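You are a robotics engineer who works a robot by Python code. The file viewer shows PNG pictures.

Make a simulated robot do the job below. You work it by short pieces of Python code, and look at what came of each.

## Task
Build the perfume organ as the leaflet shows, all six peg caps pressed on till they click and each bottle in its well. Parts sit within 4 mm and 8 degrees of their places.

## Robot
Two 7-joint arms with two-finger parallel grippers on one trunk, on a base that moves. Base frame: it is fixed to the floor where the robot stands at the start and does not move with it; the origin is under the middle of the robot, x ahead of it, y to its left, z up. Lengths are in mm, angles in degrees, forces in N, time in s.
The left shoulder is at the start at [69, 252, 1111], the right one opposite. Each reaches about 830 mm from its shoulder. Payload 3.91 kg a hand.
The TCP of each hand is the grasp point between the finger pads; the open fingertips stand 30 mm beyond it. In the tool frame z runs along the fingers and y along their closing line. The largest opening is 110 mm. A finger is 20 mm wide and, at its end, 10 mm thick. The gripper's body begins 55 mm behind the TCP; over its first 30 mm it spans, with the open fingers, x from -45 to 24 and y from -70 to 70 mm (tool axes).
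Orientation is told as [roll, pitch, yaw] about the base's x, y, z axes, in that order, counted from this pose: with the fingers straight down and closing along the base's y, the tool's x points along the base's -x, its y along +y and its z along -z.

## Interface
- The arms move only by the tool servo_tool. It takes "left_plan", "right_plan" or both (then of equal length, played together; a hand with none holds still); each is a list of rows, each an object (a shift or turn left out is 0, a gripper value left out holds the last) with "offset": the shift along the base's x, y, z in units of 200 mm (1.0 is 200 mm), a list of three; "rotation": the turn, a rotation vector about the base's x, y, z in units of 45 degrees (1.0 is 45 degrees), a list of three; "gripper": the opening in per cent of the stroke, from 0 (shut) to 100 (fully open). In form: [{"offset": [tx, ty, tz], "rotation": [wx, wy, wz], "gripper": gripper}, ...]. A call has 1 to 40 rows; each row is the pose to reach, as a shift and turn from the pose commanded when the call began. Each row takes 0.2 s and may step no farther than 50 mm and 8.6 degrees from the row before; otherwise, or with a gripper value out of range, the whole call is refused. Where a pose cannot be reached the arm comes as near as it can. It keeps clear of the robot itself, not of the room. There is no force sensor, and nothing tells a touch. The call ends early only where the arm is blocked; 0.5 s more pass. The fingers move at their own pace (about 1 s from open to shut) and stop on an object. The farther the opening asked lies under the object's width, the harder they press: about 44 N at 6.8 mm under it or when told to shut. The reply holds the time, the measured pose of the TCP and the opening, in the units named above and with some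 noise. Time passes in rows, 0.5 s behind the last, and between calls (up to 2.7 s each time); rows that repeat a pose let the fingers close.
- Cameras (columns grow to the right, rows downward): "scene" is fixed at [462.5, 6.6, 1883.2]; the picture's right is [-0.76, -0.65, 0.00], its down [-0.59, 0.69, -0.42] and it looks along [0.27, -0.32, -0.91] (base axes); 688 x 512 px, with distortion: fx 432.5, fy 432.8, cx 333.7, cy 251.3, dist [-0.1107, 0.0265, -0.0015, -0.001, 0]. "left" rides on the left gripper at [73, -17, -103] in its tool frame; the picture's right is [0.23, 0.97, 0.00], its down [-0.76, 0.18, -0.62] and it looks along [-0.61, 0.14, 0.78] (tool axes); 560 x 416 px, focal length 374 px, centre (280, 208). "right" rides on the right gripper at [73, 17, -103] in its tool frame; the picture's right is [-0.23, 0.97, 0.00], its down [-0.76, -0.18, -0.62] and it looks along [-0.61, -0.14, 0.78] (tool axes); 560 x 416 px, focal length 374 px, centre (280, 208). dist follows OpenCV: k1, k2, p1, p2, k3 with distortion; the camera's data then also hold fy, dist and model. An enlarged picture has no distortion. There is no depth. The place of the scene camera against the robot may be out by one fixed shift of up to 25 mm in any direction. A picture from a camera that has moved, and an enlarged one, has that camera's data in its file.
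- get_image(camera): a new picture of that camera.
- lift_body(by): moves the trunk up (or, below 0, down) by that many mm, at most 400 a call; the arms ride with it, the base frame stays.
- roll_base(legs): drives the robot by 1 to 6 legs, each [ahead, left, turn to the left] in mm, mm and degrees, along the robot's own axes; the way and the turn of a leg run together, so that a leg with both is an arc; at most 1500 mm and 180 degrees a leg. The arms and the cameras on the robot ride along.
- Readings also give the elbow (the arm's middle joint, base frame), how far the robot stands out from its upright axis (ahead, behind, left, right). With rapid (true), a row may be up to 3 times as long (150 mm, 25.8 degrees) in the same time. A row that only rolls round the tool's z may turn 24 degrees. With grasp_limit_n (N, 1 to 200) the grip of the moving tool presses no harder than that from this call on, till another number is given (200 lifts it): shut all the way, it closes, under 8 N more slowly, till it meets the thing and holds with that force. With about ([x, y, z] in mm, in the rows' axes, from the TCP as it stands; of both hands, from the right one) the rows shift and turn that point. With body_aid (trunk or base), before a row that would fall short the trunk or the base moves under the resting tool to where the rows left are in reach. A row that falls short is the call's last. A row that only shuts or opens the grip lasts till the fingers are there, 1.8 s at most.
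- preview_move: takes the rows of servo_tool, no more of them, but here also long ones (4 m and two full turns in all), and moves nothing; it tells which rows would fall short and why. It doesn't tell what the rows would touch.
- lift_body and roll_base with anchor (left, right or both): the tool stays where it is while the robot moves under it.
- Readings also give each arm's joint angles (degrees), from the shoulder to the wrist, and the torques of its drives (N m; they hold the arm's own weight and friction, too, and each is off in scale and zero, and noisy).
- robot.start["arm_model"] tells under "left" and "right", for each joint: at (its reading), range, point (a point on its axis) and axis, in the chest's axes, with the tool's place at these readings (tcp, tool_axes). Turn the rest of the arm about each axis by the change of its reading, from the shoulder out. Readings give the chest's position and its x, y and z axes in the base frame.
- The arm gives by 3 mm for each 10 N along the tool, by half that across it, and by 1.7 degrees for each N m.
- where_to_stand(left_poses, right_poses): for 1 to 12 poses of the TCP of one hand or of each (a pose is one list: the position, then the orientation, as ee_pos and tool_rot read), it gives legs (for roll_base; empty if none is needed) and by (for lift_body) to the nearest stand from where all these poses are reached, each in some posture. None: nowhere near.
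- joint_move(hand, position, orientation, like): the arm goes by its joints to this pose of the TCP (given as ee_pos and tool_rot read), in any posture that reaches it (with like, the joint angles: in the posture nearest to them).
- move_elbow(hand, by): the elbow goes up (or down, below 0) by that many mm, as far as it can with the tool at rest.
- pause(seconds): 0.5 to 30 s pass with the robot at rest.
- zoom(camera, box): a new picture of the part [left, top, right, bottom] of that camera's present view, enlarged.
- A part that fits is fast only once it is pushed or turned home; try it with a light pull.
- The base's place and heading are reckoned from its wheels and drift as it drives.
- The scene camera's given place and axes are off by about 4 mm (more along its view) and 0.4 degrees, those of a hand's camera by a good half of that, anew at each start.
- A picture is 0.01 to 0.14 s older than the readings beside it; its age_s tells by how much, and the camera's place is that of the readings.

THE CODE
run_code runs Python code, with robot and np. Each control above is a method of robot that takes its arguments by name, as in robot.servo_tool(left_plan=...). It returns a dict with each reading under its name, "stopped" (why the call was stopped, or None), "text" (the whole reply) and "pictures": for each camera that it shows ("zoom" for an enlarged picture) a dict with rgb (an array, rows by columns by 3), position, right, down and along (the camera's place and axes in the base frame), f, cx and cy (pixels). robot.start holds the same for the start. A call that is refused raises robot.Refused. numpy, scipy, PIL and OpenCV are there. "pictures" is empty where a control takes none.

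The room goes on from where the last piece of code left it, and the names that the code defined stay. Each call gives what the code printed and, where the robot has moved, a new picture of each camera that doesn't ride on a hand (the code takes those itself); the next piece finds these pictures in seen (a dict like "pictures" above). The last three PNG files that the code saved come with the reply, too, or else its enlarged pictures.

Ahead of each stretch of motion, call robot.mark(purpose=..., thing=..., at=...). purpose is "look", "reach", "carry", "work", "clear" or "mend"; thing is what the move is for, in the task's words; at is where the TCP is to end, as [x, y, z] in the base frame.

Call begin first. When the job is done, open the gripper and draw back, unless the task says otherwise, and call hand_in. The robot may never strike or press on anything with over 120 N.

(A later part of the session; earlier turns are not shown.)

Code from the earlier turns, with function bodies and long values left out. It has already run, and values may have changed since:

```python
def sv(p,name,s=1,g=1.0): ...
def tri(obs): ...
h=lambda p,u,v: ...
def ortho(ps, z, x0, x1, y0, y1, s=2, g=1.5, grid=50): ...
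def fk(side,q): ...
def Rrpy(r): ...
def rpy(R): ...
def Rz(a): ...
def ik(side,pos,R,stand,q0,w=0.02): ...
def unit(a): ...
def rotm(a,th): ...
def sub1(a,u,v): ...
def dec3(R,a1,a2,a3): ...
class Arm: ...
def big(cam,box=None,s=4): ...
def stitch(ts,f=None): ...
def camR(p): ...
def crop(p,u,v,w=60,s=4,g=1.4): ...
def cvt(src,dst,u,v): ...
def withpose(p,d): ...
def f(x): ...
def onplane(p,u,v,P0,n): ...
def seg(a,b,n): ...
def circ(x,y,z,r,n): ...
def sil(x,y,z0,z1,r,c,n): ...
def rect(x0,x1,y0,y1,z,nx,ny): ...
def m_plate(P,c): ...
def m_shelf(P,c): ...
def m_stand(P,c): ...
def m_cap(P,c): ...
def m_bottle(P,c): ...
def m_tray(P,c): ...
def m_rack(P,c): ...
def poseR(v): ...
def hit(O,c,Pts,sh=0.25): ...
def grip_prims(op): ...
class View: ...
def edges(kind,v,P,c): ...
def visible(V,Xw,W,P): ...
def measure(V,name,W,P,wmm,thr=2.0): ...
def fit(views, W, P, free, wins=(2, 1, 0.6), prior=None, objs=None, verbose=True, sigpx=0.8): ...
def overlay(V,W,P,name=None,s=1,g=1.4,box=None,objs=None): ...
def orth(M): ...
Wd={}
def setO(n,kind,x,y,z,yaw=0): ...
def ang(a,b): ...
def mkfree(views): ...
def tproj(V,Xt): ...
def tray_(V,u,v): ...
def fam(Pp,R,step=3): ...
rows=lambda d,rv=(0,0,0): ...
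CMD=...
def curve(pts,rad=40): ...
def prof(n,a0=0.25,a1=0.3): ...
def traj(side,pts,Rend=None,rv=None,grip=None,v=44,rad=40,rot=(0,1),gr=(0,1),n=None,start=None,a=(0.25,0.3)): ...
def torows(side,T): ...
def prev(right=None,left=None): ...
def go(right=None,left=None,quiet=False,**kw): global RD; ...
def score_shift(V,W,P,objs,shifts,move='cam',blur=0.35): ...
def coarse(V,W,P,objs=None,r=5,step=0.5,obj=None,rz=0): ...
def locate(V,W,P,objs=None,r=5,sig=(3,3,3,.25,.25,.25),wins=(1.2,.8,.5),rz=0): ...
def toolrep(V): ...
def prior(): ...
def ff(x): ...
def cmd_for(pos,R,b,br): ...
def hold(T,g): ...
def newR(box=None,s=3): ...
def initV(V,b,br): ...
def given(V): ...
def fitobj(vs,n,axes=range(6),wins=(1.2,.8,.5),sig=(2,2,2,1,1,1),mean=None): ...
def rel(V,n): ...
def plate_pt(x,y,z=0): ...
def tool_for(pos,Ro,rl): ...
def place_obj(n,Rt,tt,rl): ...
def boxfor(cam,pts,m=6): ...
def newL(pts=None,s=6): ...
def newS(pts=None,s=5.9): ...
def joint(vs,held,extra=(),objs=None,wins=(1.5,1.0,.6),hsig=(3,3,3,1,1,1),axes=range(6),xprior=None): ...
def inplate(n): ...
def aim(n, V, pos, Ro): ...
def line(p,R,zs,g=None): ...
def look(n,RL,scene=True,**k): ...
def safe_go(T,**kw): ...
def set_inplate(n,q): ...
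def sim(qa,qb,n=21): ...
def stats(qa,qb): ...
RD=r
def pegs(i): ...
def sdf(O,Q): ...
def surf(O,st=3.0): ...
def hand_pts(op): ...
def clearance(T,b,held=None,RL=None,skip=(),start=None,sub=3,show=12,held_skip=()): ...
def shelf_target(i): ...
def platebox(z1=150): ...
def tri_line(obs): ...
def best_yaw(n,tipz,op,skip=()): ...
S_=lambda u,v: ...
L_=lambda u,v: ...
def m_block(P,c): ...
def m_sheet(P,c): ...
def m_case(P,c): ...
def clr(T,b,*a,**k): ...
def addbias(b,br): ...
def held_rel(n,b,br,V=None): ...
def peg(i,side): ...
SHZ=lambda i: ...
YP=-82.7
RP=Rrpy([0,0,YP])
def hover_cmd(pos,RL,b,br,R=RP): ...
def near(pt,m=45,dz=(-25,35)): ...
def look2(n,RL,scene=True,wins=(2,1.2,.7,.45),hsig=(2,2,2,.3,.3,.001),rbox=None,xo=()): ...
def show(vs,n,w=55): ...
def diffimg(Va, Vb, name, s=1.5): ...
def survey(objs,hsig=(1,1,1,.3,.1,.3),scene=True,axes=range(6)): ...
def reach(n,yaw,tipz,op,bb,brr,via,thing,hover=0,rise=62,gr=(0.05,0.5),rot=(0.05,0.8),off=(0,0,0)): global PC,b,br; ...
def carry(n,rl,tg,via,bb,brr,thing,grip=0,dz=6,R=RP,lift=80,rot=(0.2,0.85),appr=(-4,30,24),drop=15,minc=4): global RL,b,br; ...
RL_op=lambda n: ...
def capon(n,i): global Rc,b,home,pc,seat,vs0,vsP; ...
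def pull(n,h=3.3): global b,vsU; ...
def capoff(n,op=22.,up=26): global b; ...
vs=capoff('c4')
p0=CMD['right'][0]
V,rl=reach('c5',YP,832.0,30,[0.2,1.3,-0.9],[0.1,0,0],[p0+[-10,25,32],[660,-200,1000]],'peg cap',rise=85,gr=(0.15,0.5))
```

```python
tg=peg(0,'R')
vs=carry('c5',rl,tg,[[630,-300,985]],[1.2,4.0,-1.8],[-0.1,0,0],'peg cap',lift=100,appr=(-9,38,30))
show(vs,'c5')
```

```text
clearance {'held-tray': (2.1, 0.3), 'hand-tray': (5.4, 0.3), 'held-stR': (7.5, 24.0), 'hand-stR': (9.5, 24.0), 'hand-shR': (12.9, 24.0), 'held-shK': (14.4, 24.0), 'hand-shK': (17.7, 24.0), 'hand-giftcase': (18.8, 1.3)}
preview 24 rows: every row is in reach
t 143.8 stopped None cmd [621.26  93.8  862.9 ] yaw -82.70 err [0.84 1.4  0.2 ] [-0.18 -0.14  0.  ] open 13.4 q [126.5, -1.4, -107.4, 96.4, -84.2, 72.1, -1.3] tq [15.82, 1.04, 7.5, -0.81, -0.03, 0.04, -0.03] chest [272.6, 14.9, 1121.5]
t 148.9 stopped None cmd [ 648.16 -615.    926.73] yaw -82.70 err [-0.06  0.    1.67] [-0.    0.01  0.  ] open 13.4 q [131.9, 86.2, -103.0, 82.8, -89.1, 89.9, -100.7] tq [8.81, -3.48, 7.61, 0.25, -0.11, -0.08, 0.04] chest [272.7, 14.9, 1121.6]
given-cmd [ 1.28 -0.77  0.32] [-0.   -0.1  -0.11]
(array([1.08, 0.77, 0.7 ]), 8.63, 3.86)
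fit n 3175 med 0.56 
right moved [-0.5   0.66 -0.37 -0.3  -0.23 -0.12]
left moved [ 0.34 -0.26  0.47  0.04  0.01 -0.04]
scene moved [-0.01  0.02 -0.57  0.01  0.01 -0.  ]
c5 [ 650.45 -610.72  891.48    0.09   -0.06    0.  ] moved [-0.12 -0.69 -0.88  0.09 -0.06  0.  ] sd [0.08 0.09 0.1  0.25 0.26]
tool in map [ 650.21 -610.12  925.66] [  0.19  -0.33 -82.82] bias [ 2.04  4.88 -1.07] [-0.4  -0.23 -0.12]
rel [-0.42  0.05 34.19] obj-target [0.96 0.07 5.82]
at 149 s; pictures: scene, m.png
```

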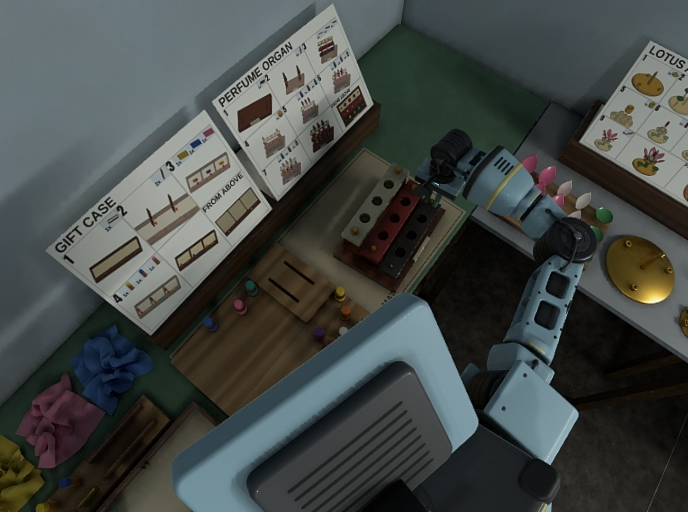

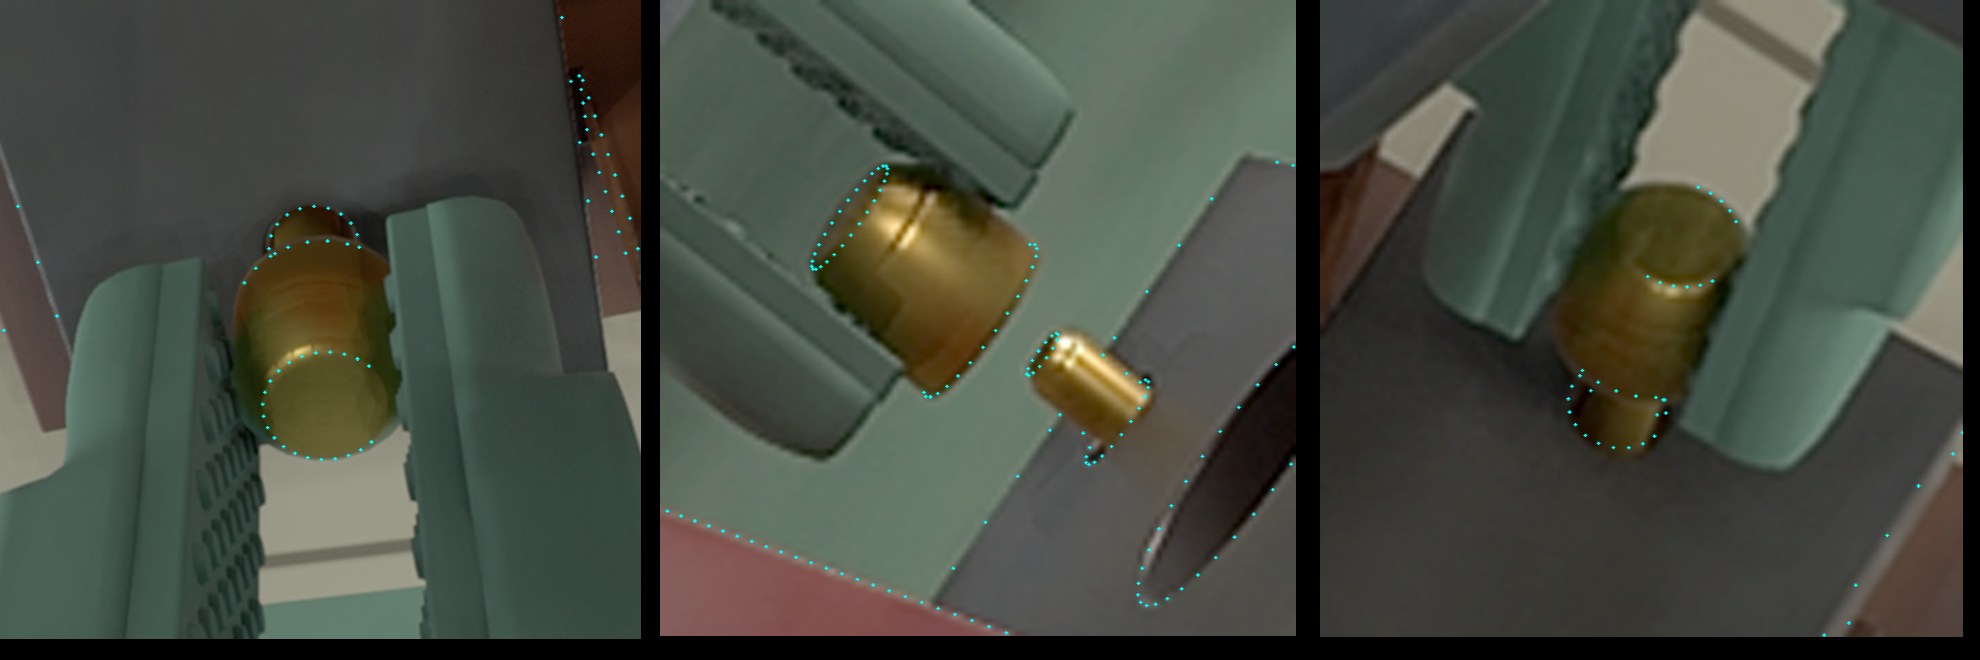

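```python
home=np.r_[tg[:2],SHZ(0)]; pc=CMD['right'][0]+home-Wd['c5'][1][:3]
t=prev(line(pc,CMD['right'][1],[11.5,9,6.5,4,1.5,-1.5,-4.5,-7,-8.5]))
assert 'every row is in reach' in t
ok=capon('c5',0)
```

```text
preview 9 rows: every row is in reach
t 150.2 stopped None cmd [ 647.21 -615.08  913.95] yaw -82.70 err [-0.11 -1.12  0.45] [-0.1  0.  -0. ] open 13.4 q [130.4, 86.4, -103.6, 82.9, -89.0, 87.9, -100.7] tq [8.43, -3.57, 7.24, -0.04, -0.05, 0.11, 0.04] chest [272.5, 15.0, 1121.7]
given-cmd [ 0.1   0.23 -0.65] [-0.04 -0.16 -0.07]
(array([-0.09, -0.87, -0.7 ]), 8.75, 3.84)
fit n 3087 med 0.55 
right moved [-0.13  0.41  0.59 -0.    0.05  0.01]
left moved [ 0.24 -0.12  0.58  0.03 -0.   -0.05]
scene moved [-0.01 -0.01 -0.58  0.01  0.01 -0.  ]
c5 [ 649.21 -611.27  879.22   -0.18   -0.19   -0.  ] moved [-0.2   0.39  0.71  0.13  0.04  0.  ] sd [0.08 0.1  0.1  0.26 0.27]
ENGAGED cap-home [-0.28 -0.48  2.02] rel [-0.44  0.09 34.08]
t 151.1 stopped None cmd [ 647.21 -615.08  903.95] yaw -82.70 err [1.29 0.98 9.35] [-0.36 -0.34  0.  ] open 13.4 q [129.9, 86.3, -103.5, 82.9, -89.1, 87.3, -100.6] tq [1.91, -3.28, 2.13, 1.19, 0.55, -0.71, 0.03] chest [271.9, 16.0, 1120.8]
given-cmd [-0.15  0.33  8.77] [-0.32 -0.42 -0.09]
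(array([ 0.41, -0.92, -0.69]), 8.9, 3.79)
fit n 3079 med 0.5 
right moved [-0.44  0.84  0.58 -0.15 -0.16 -0.08]
left moved [-0.98  0.93  0.09 -0.04 -0.05 -0.04]
scene moved [-0.05 -0.06 -0.44  0.    0.   -0.02]
c5 [ 649.46 -610.9   878.15   -0.19   -0.2    -0.  ] moved [-0.14  0.51  0.94  0.11  0.03  0.  ] sd [0.08 0.1  0.1  0.25 0.27]
PRESSED cap-home [-0.02 -0.11  0.95] rel [-0.39  0.07 34.03]
at 151 s; pictures: scene, m.png
```

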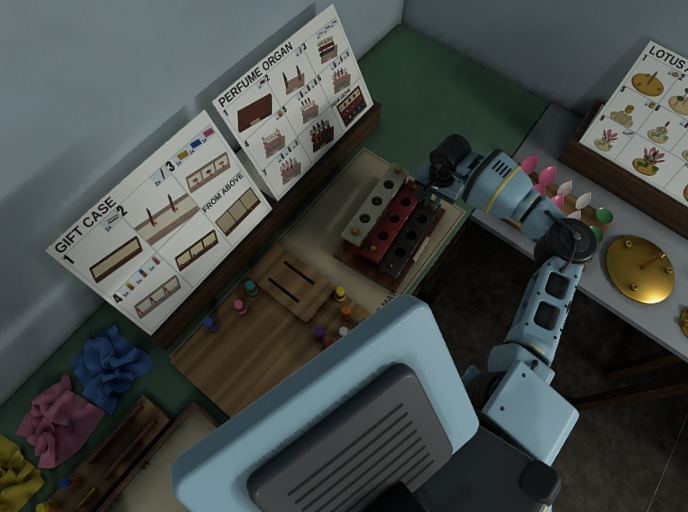

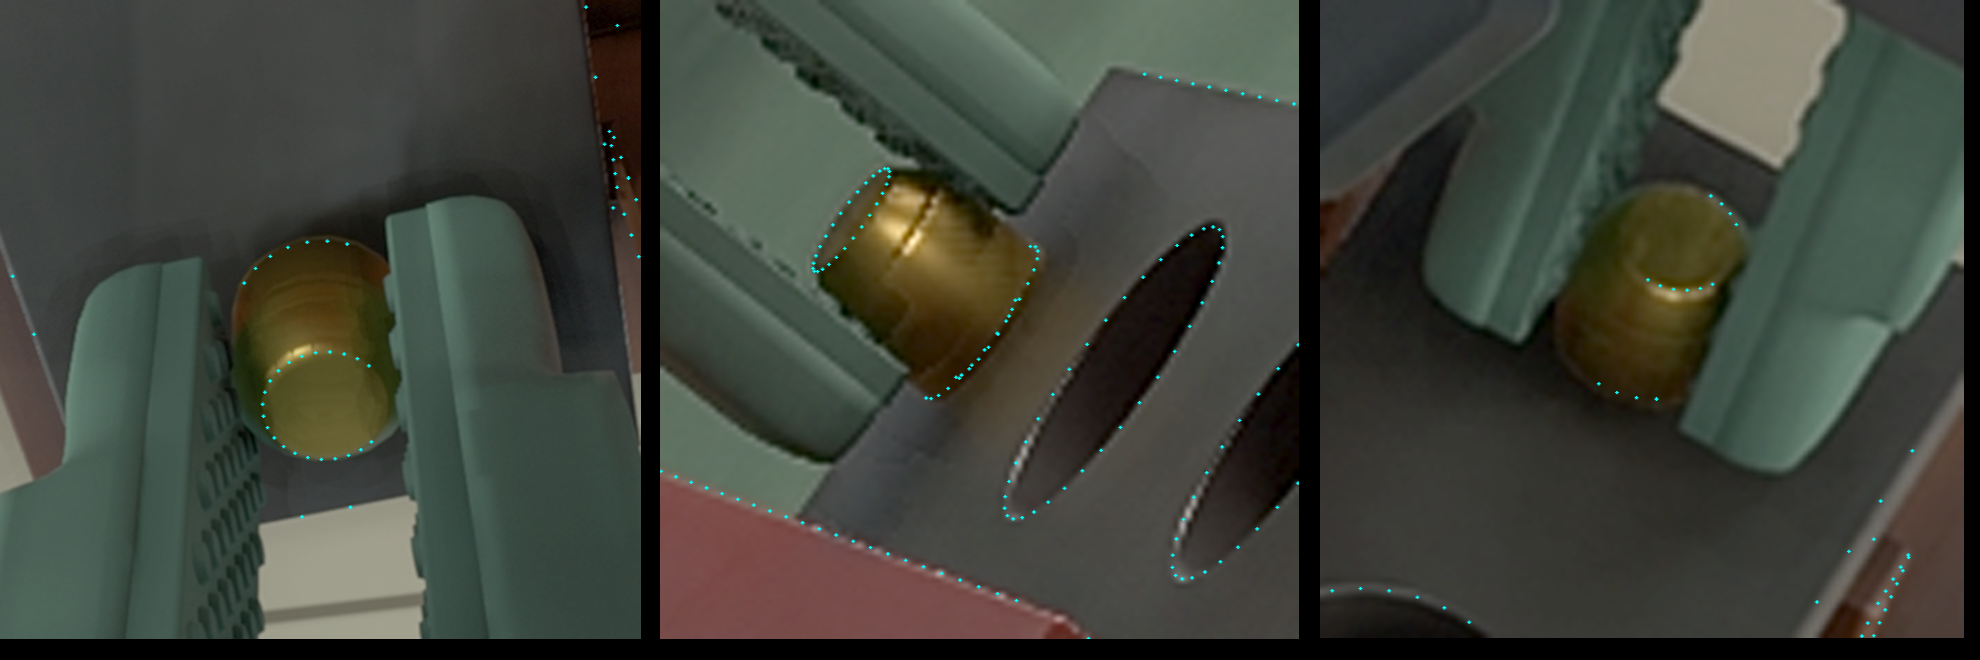

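```python
pull('c5',3.2)
```

```text
t 152.2 stopped None cmd [ 647.21 -615.08  915.65] yaw -82.70 err [ 1.29 -0.12 -1.25] [-0.1  0.  -0. ] open 13.4 q [129.9, 86.3, -102.9, 82.9, -89.0, 88.2, -100.7] tq [10.19, -3.39, 8.81, -0.43, -0.11, 0.01, -0.01] chest [273.9, 15.6, 1120.6]
given-cmd [-0.41 -0.29 -0.97] [ 0.01  0.19 -0.06]
(array([-0.45,  0.5 , -0.21]), 8.42, 3.97)
fit n 3068 med 0.63 
right moved [-0.12 -1.17 -0.73  0.18 -0.2   0.1 ]
left moved [-0.22 -0.66  2.04  0.15 -0.11 -0.03]
scene moved [-0.03 -0.14 -0.73  0.02  0.   -0.03]
c5 [ 649.55 -610.66  878.82   -0.16   -0.14   -0.  ] moved [ 0.51 -0.37 -0.17  0.14  0.1   0.  ] sd [0.08 0.1  0.1  0.25 0.27]
PULLED cap-home [0.07 0.13 1.62] rel [-0.05  0.12 33.37]
at 152 s; pictures: scene, m.png, d.png
```

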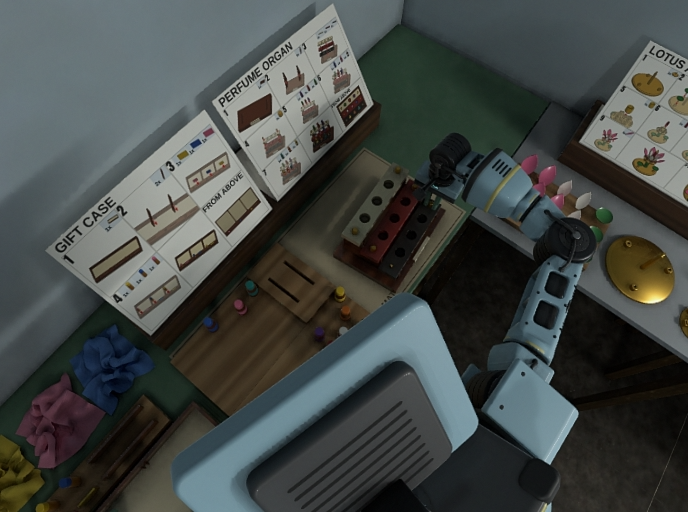

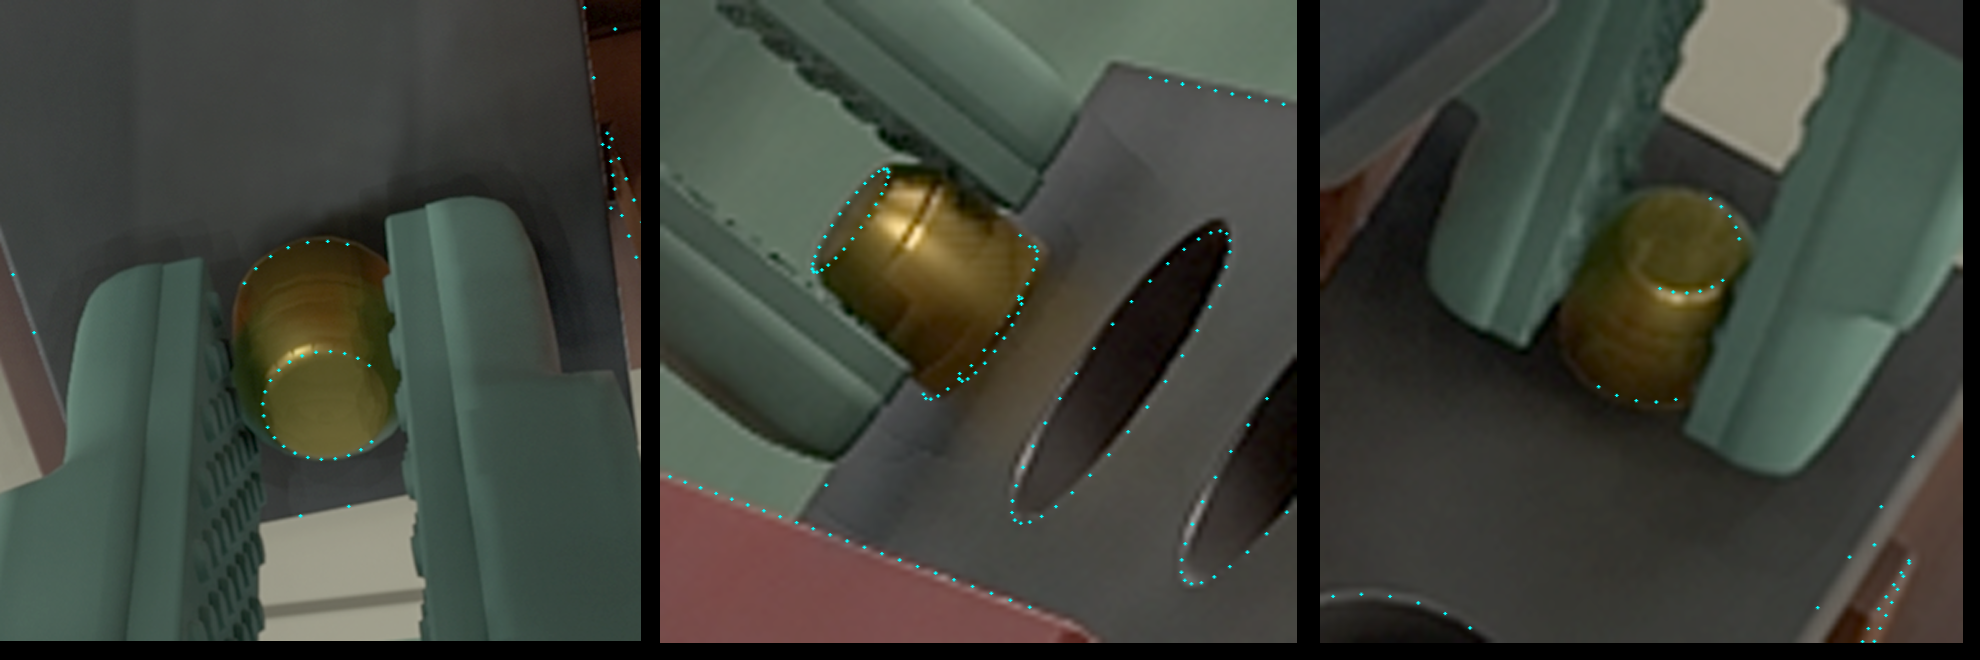

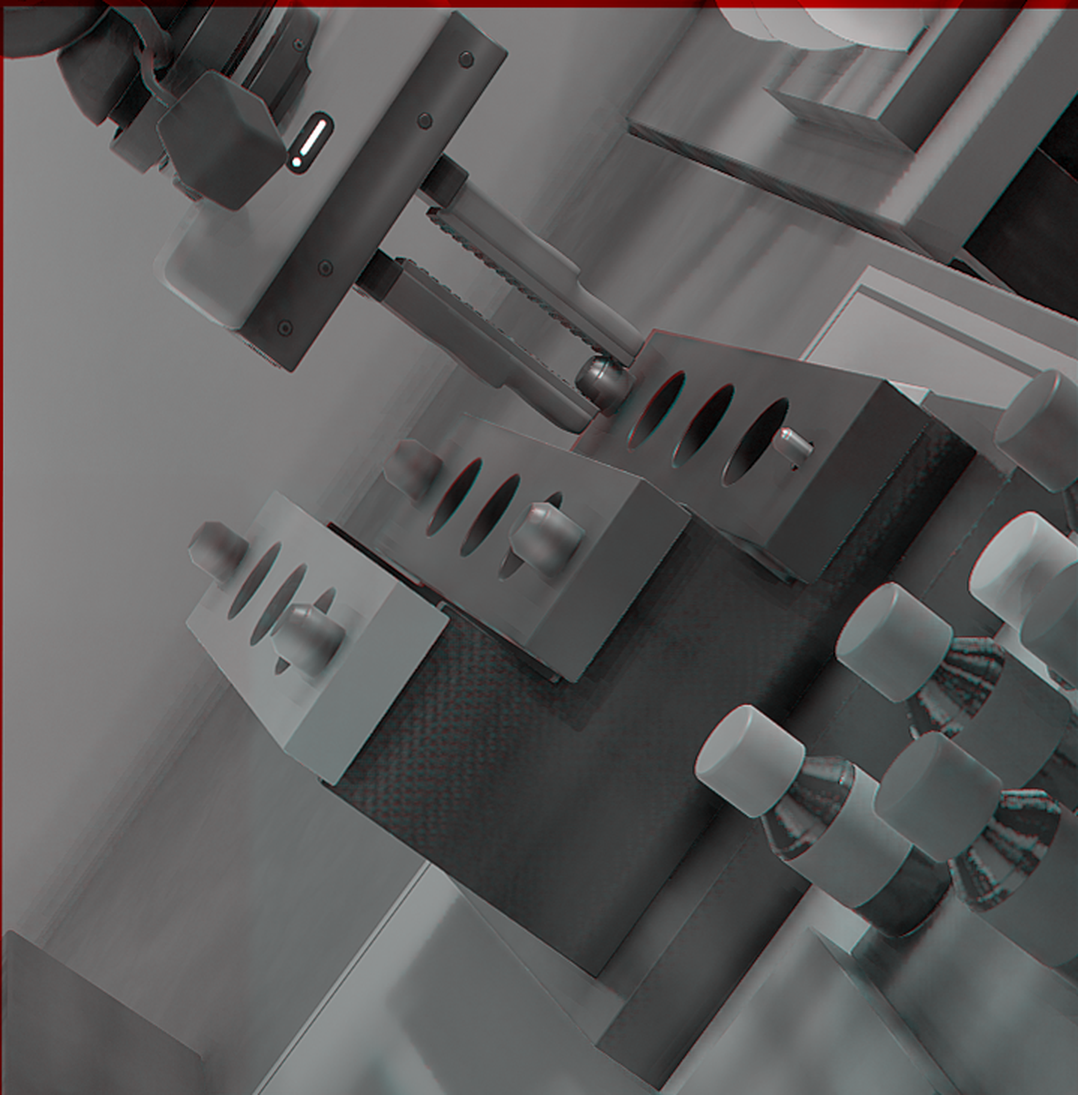

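```python
vs=capoff('c5'); show(vs,'c5',w=90)
p0=CMD['right'][0]
V,rl=reach('c6',YP,831.7,30,[0.5,1.3,-0.8],[0.05,0,-0.1],[p0+[-8,25,32],[625,-200,975]],'peg cap',rise=85,gr=(0.15,0.5))
```

```text
t 152.7 stopped None cmd [ 647.21 -615.08  912.85] yaw -82.70 err [ 0.49  1.38 -0.55] [-0.07 -0.2  -0.  ] open 13.4 q [129.6, 86.4, -103.0, 83.0, -89.0, 87.6, -100.7] tq [8.33, -2.59, 7.43, -0.01, -0.04, 0.2, 0.0] chest [273.6, 15.8, 1120.7]
t 154.0 stopped None cmd [ 647.21 -615.08  938.45] yaw -82.70 err [-0.31  1.08  0.45] [-0.07 -0.2  -0.  ] open 22.3 q [131.3, 86.6, -100.3, 83.4, -89.5, 91.9, -100.4] tq [9.01, -3.96, 7.86, -0.12, 0.03, 0.04, -0.06] chest [273.6, 15.8, 1120.6]
fit n 3214 med 0.52 
right moved [-0.28  0.41 -0.03 -0.19 -0.1  -0.06]
left moved [ 0.04 -0.06  0.43  0.01 -0.02 -0.04]
scene moved [-0.02 -0.04 -0.57  0.    0.01 -0.01]
c5 [ 649.4  -610.66  878.3     0.      0.      0.  ] moved [-0.06  0.24  0.15  0.    0.    0.  ] sd [0.03 0.07 0.09]
LEFT cap-home [-0.08  0.13  1.1 ]
clearance {'hand-tray': (3.3, 23.0), 'hand-c6': (7.7, 22.0), 'hand-shR': (11.4, 0.3), 'hand-stR': (15.9, 0.3), 'hand-c5': (18.1, 0.3), 'hand-c3': (21.2, 7.3)}
preview 23 rows: every row is in reach
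t 159.1 stopped None cmd [562.67  71.43 862.5 ] yaw -82.60 err [0.13 0.17 0.  ] [-0.07  0.19 -0.3 ] open 30.3 q [123.2, 2.3, -104.1, 110.1, -90.5, 75.5, 10.3] tq [14.64, 1.52, 7.33, 0.07, -0.12, -0.02, -0.01] chest [273.6, 15.8, 1120.9]
given-cmd [-1.25  0.32 -0.89] [-0.01  0.2  -0.28]
fit n 77 med 0.55 {'0:tray': 17, '0:c6': 60}
coarse (array([ 0.01,  0.04, -1.12]), 8.43, 3.67) d [ 0.14 -0.06 -0.98 -0.04 -0.01 -0.1 ] sd [0.25 0.26 0.27 0.1  0.09 0.06]
tool in map [563.2   72.61 860.76] [  0.01  -0.04 -82.8 ] bias [ 0.53  1.18 -1.74] [ 0.02 -0.01 -0.2 ]
rel [ 0.14 -0.02 32.16]
at 159 s; pictures: scene, m.png, r.png
```

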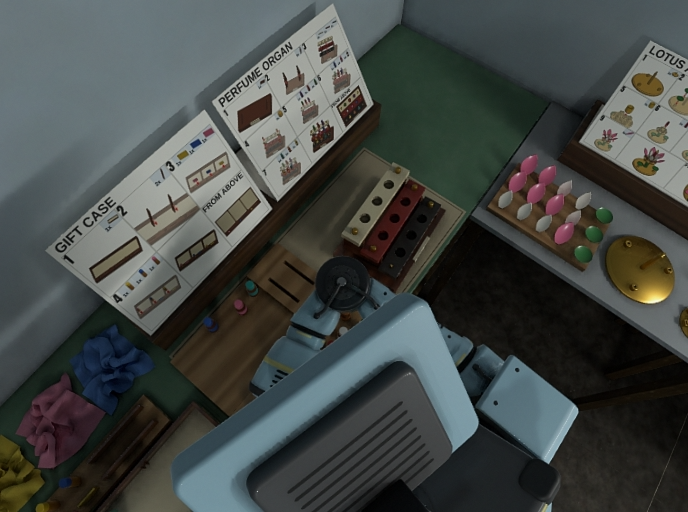

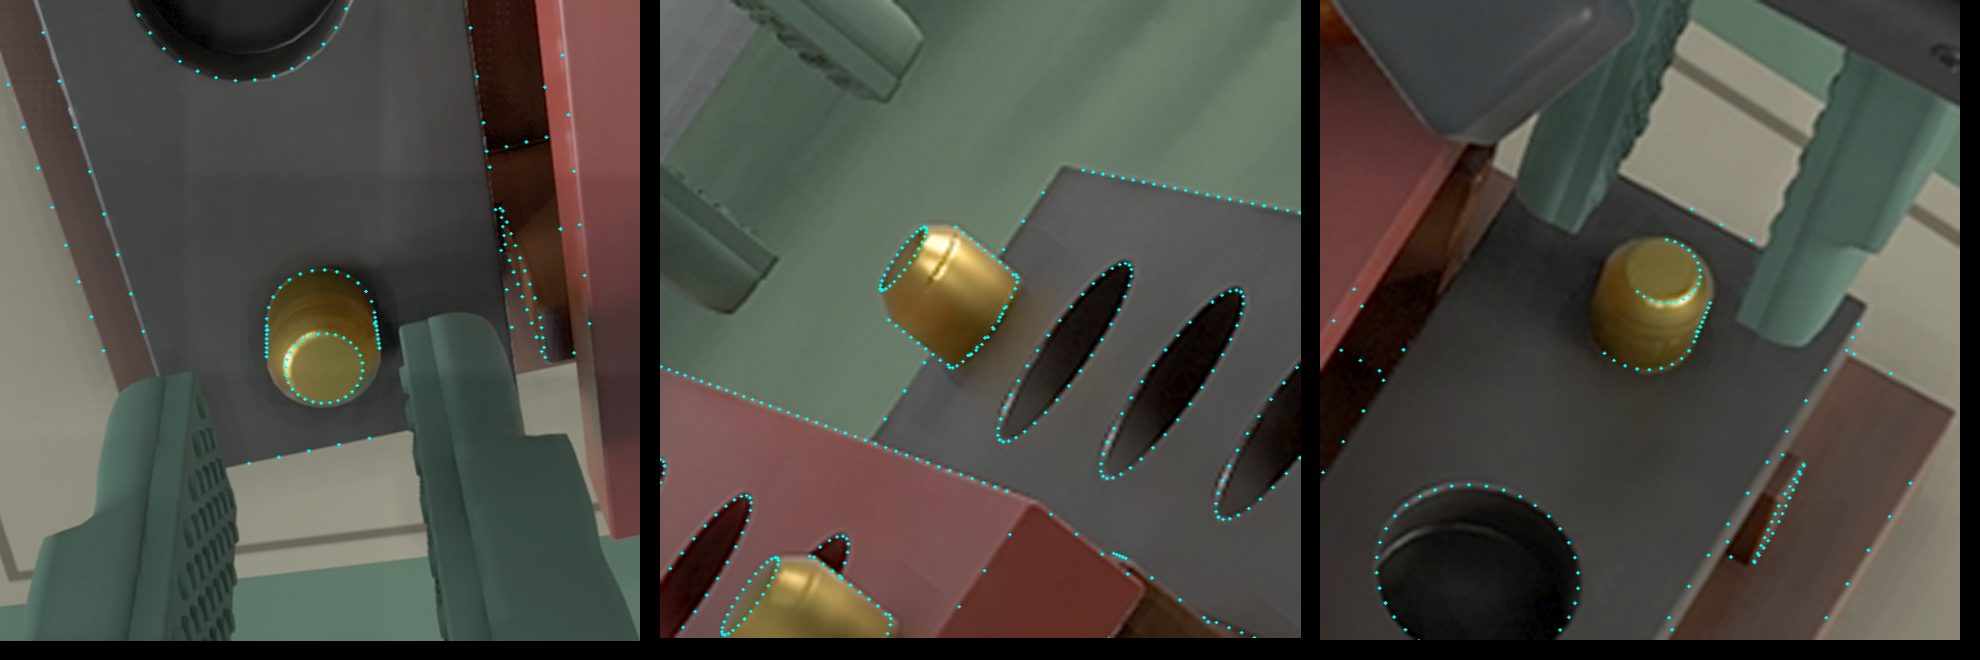

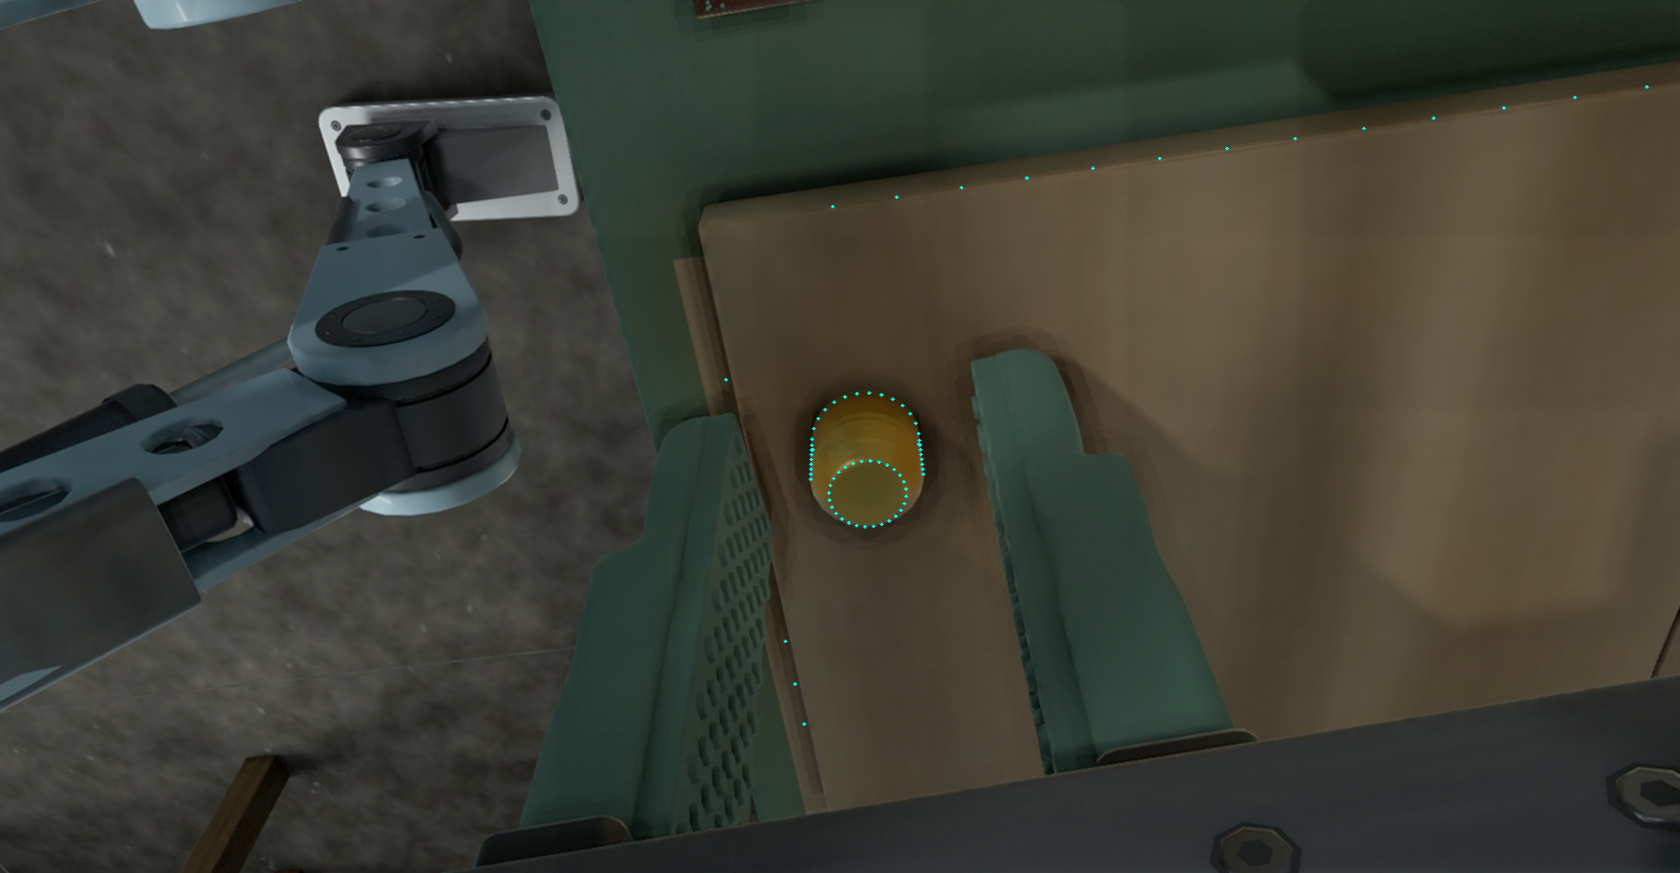

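```python
tg=peg(0,'L')
vs=carry('c6',rl,tg,[[625,-220,975]],[1.5,4.0,-1.1],[-0.2,0,0],'peg cap',lift=100,appr=(-6,32,32))
show(vs,'c6')
```

```text
clearance {'held-tray': (4.5, 0.3), 'hand-tray': (6.3, 0.3), 'held-stL': (7.5, 17.0), 'hand-stL': (9.5, 17.0), 'hand-shR': (11.8, 17.0), 'held-shK': (14.6, 17.0), 'hand-shK': (16.5, 17.0)}
preview 17 rows: every row is in reach
t 159.6 stopped None cmd [562.67  71.43 862.5 ] yaw -82.60 err [ 0.13  0.17 -0.1 ] [-0.06  0.09 -0.3 ] open 13.9 q [123.2, 2.3, -104.1, 110.1, -90.5, 75.5, 10.3] tq [14.7, 0.92, 7.45, -0.07, -0.03, 0.0, -0.03] chest [273.6, 15.7, 1120.9]
t 163.5 stopped None cmd [ 621.17 -408.02  924.81] yaw -82.70 err [-0.27  0.62 -1.81] [ 0.08  0.14 -0.1 ] open 13.9 q [128.5, 84.1, -99.9, 120.2, -89.0, 89.3, -61.1] tq [8.23, -1.55, 7.23, 0.33, -0.1, -0.11, -0.04] chest [271.9, 15.6, 1122.5]
given-cmd [-0.82  1.58 -0.67] [ 0.08  0.07 -0.11]
(array([-0.95,  0.55, -0.21]), 7.51, 3.25)
fit n 2556 med 0.47 
right moved [ 0.98 -0.67 -0.31  0.1   0.34  0.01]
left moved [ 0.01 -0.25  0.4   0.03 -0.02 -0.03]
scene moved [-0.09  0.17 -0.22  0.01  0.02 -0.  ]
c6 [ 622.06 -404.16  890.2     0.11   -0.16   -0.  ] moved [ 0.2  -0.85 -1.44  0.11 -0.16  0.  ] sd [0.08 0.09 0.08 0.26 0.27]
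tool in map [ 622.09 -403.97  923.08] [ -0.33   0.14 -82.69] bias [ 0.92  4.05 -1.72] [-0.1   0.34  0.01]
rel [-0.27  0.13 32.89] obj-target [-0.74 -0.3   4.35]
at 163 s; pictures: scene, m.png
```

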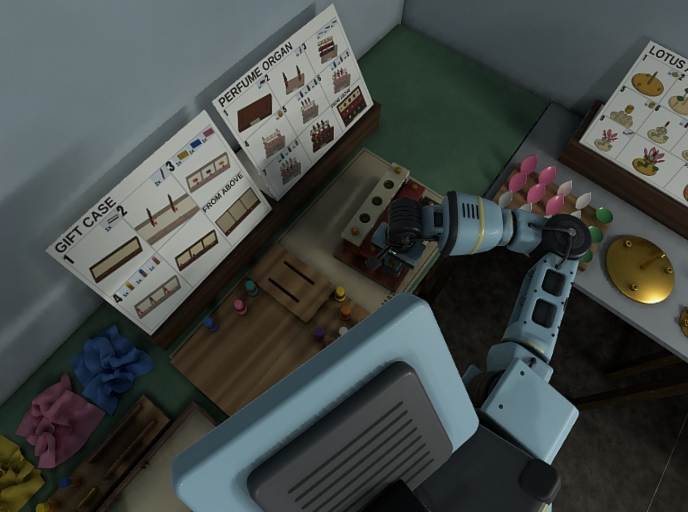

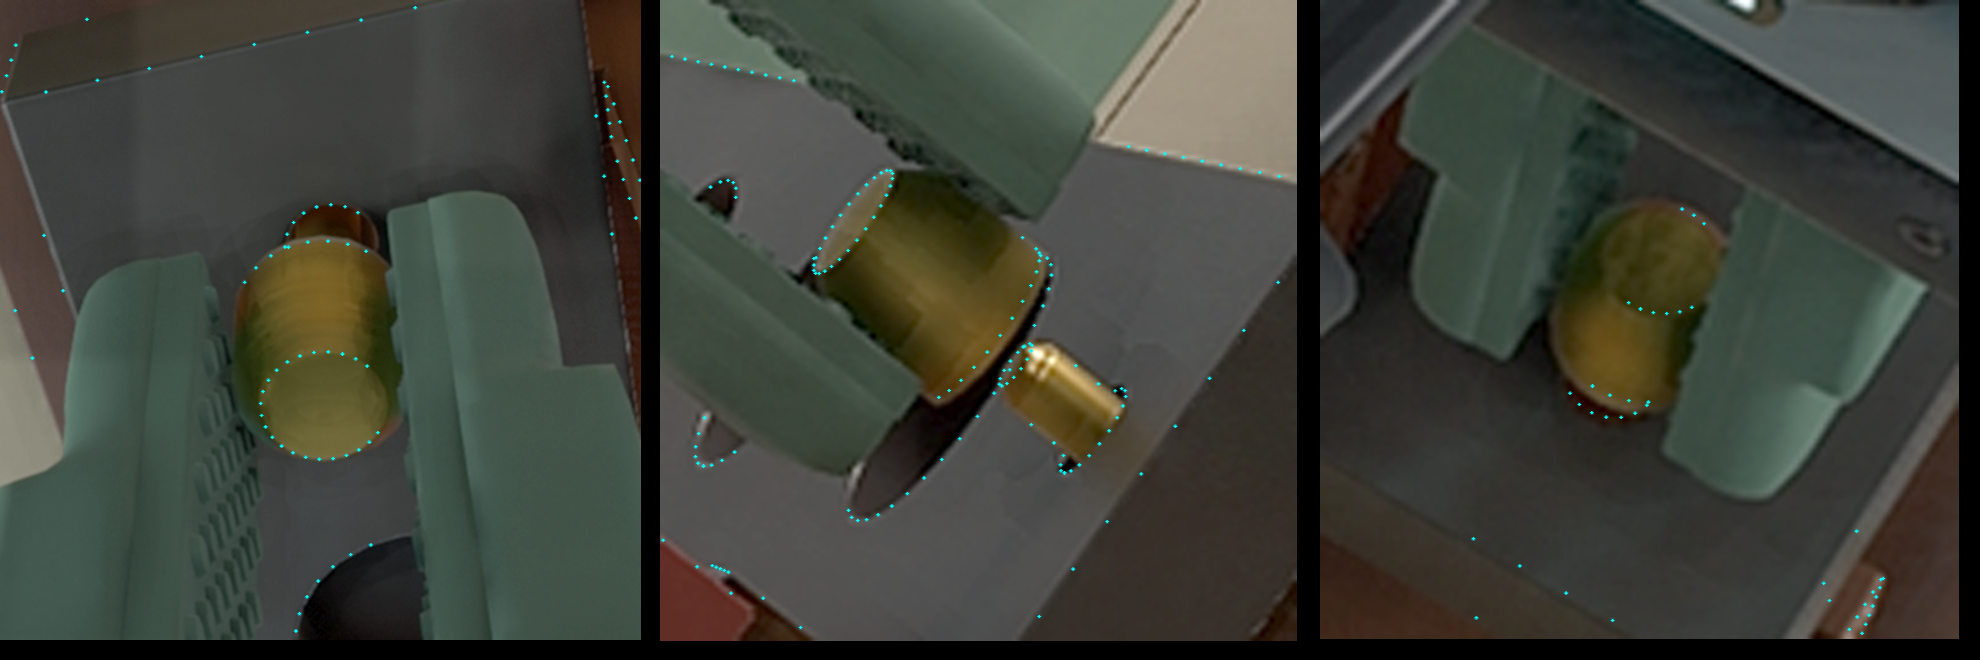

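```python
home=np.r_[tg[:2],SHZ(0)]; pc=CMD['right'][0]+home-Wd['c6'][1][:3]
t=prev(line(pc,CMD['right'][1],[11.5,9,6.5,4,1.5,-1.5,-4.5,-7,-8.5]))
assert 'every row is in reach' in t
ok=capon('c6',0)
```

```text
preview 9 rows: every row is in reach
t 164.7 stopped None cmd [ 621.91 -407.72  913.31] yaw -82.70 err [-1.21  0.52  1.09] [ 0.08  0.14 -0.1 ] open 13.9 q [127.2, 83.9, -100.4, 119.9, -90.1, 87.7, -61.1] tq [7.84, -1.79, 6.75, 0.13, -0.05, 0.03, 0.01] chest [271.8, 15.7, 1122.5]
given-cmd [ 0.78  0.59 -0.5 ] [ 0.04  0.1  -0.11]
(array([ 0.45, -0.5 ,  0.21]), 7.6, 3.19)
fit n 2490 med 0.45 
right moved [ 0.5  -0.05  0.03  0.06  0.1  -0.07]
left moved [ 0.03 -0.28  0.45  0.02 -0.03 -0.04]
scene moved [-0.09  0.14 -0.25  0.01  0.02 -0.  ]
c6 [ 623.35 -404.04  879.62    0.29    0.18    0.  ] moved [ 0.09  0.32  0.22  0.2  -0.16  0.  ] sd [0.08 0.09 0.08 0.26 0.27]
ENGAGED cap-home [ 0.55 -0.18  2.42] rel [-0.04  0.09 32.63]
t 165.6 stopped None cmd [ 621.91 -407.72  903.31] yaw -82.70 err [0.39 1.82 8.69] [-0.    0.03 -0.1 ] open 13.9 q [126.7, 83.8, -100.3, 119.7, -90.4, 87.4, -61.2] tq [2.09, -1.74, 1.67, -0.54, -0.54, -1.03, -0.05] chest [270.8, 15.5, 1122.6]
given-cmd [-0.9   1.07  8.94] [-0.09 -0.   -0.08]
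(array([ 0.45, -0.5 ,  0.21]), 7.66, 3.18)
fit n 2482 med 0.46 
right moved [-0.03 -0.07  0.25 -0.01 -0.03 -0.01]
left moved [-1.17  0.76  0.25 -0.02 -0.07 -0.03]
scene moved [-0.07  0.13 -0.24  0.01  0.01 -0.01]
c6 [ 622.87 -403.98  878.51    0.31    0.23    0.  ] moved [-0.09  0.08  0.4   0.22 -0.11  0.  ] sd [0.08 0.09 0.08 0.26 0.27]
PRESSED cap-home [ 0.07 -0.12  1.31] rel [-0.08  0.03 32.75]
at 166 s; pictures: scene, m.png
```

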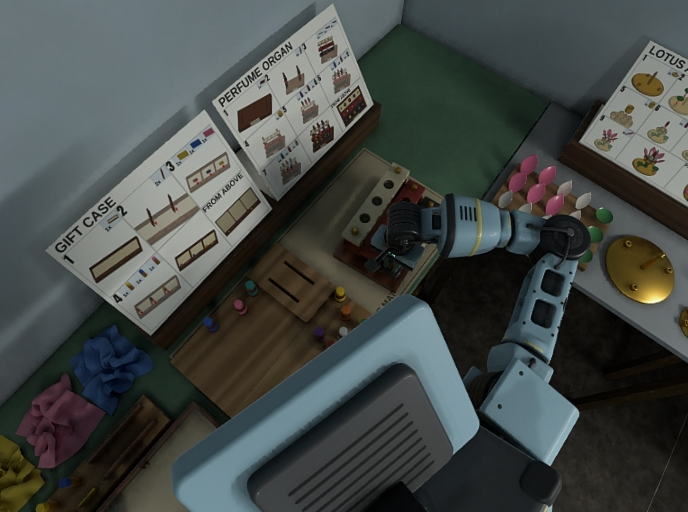

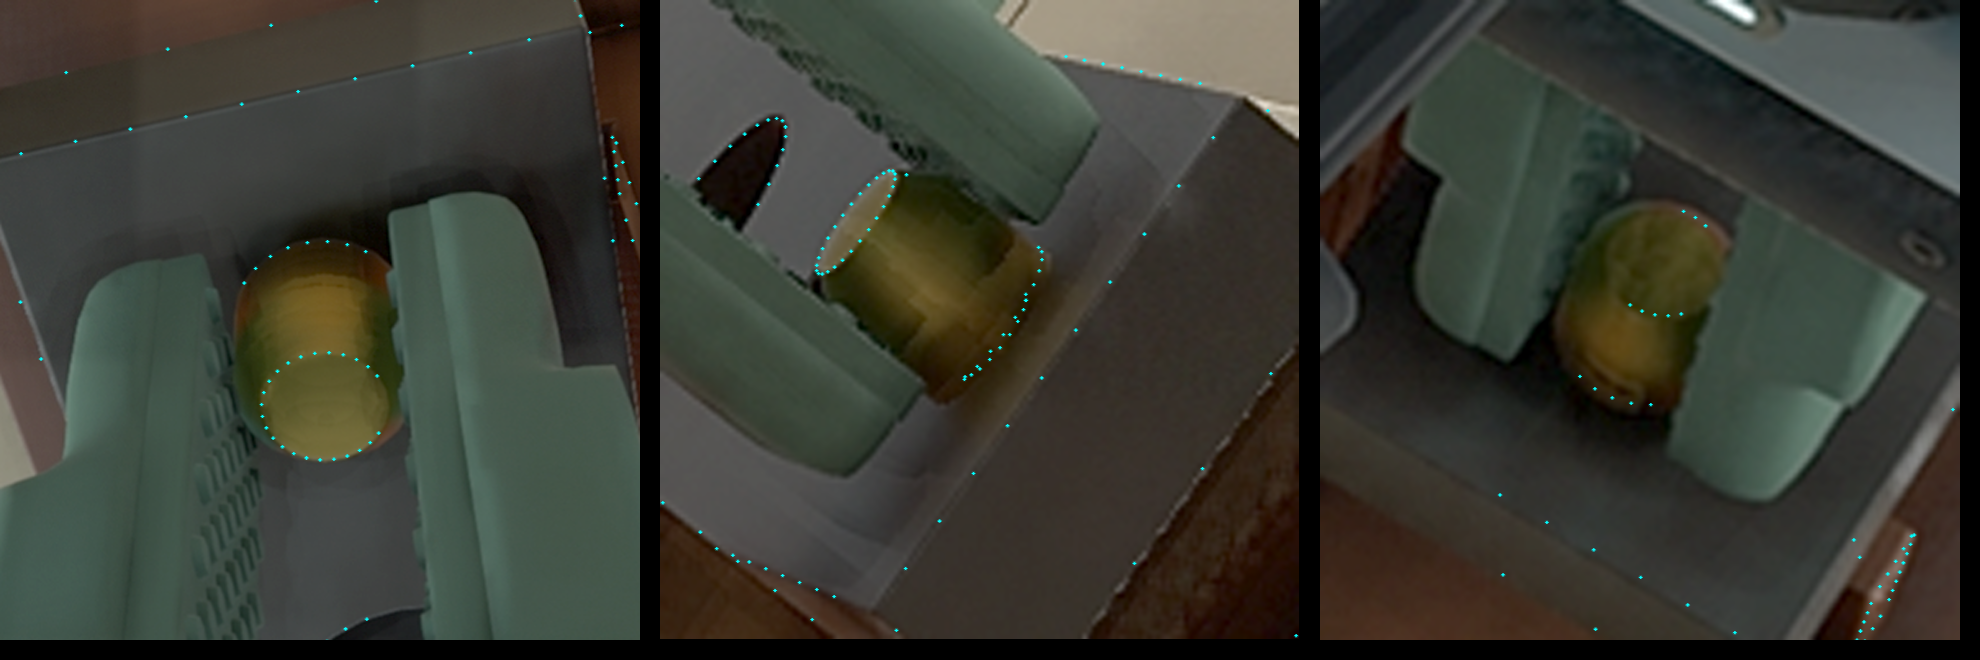

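```python
pull('c6',3.4)
```

```text
t 166.7 stopped None cmd [ 621.91 -407.72  915.21] yaw -82.70 err [-0.31  1.42 -0.31] [-0.16  0.51 -0.2 ] open 13.9 q [126.7, 83.6, -99.8, 119.7, -89.9, 88.2, -61.1] tq [10.22, -1.95, 8.58, 0.28, -0.16, -0.35, 0.0] chest [273.0, 15.3, 1121.2]
given-cmd [-0.61 -0.14 -1.64] [-0.04  0.55 -0.16]
(array([-0.05, -0.41, -0.91]), 7.59, 3.2)
fit n 2431 med 0.73 
right moved [-0.36  0.6   0.21 -0.12 -0.22 -0.11]
left moved [-0.35 -1.84  0.47  0.07 -0.15 -0.04]
scene moved [-0.37  0.14 -0.44  0.02  0.04  0.04]
c6 [ 622.67 -403.63  879.19    0.45    0.29    0.  ] moved [-0.09  0.65  0.7   0.35 -0.05  0.  ] sd [0.08 0.1  0.12 0.26 0.28]
PULLED cap-home [-0.13  0.23  1.99] rel [ 0.06  0.07 32.54]
at 167 s; pictures: scene, m.png, d.png
```

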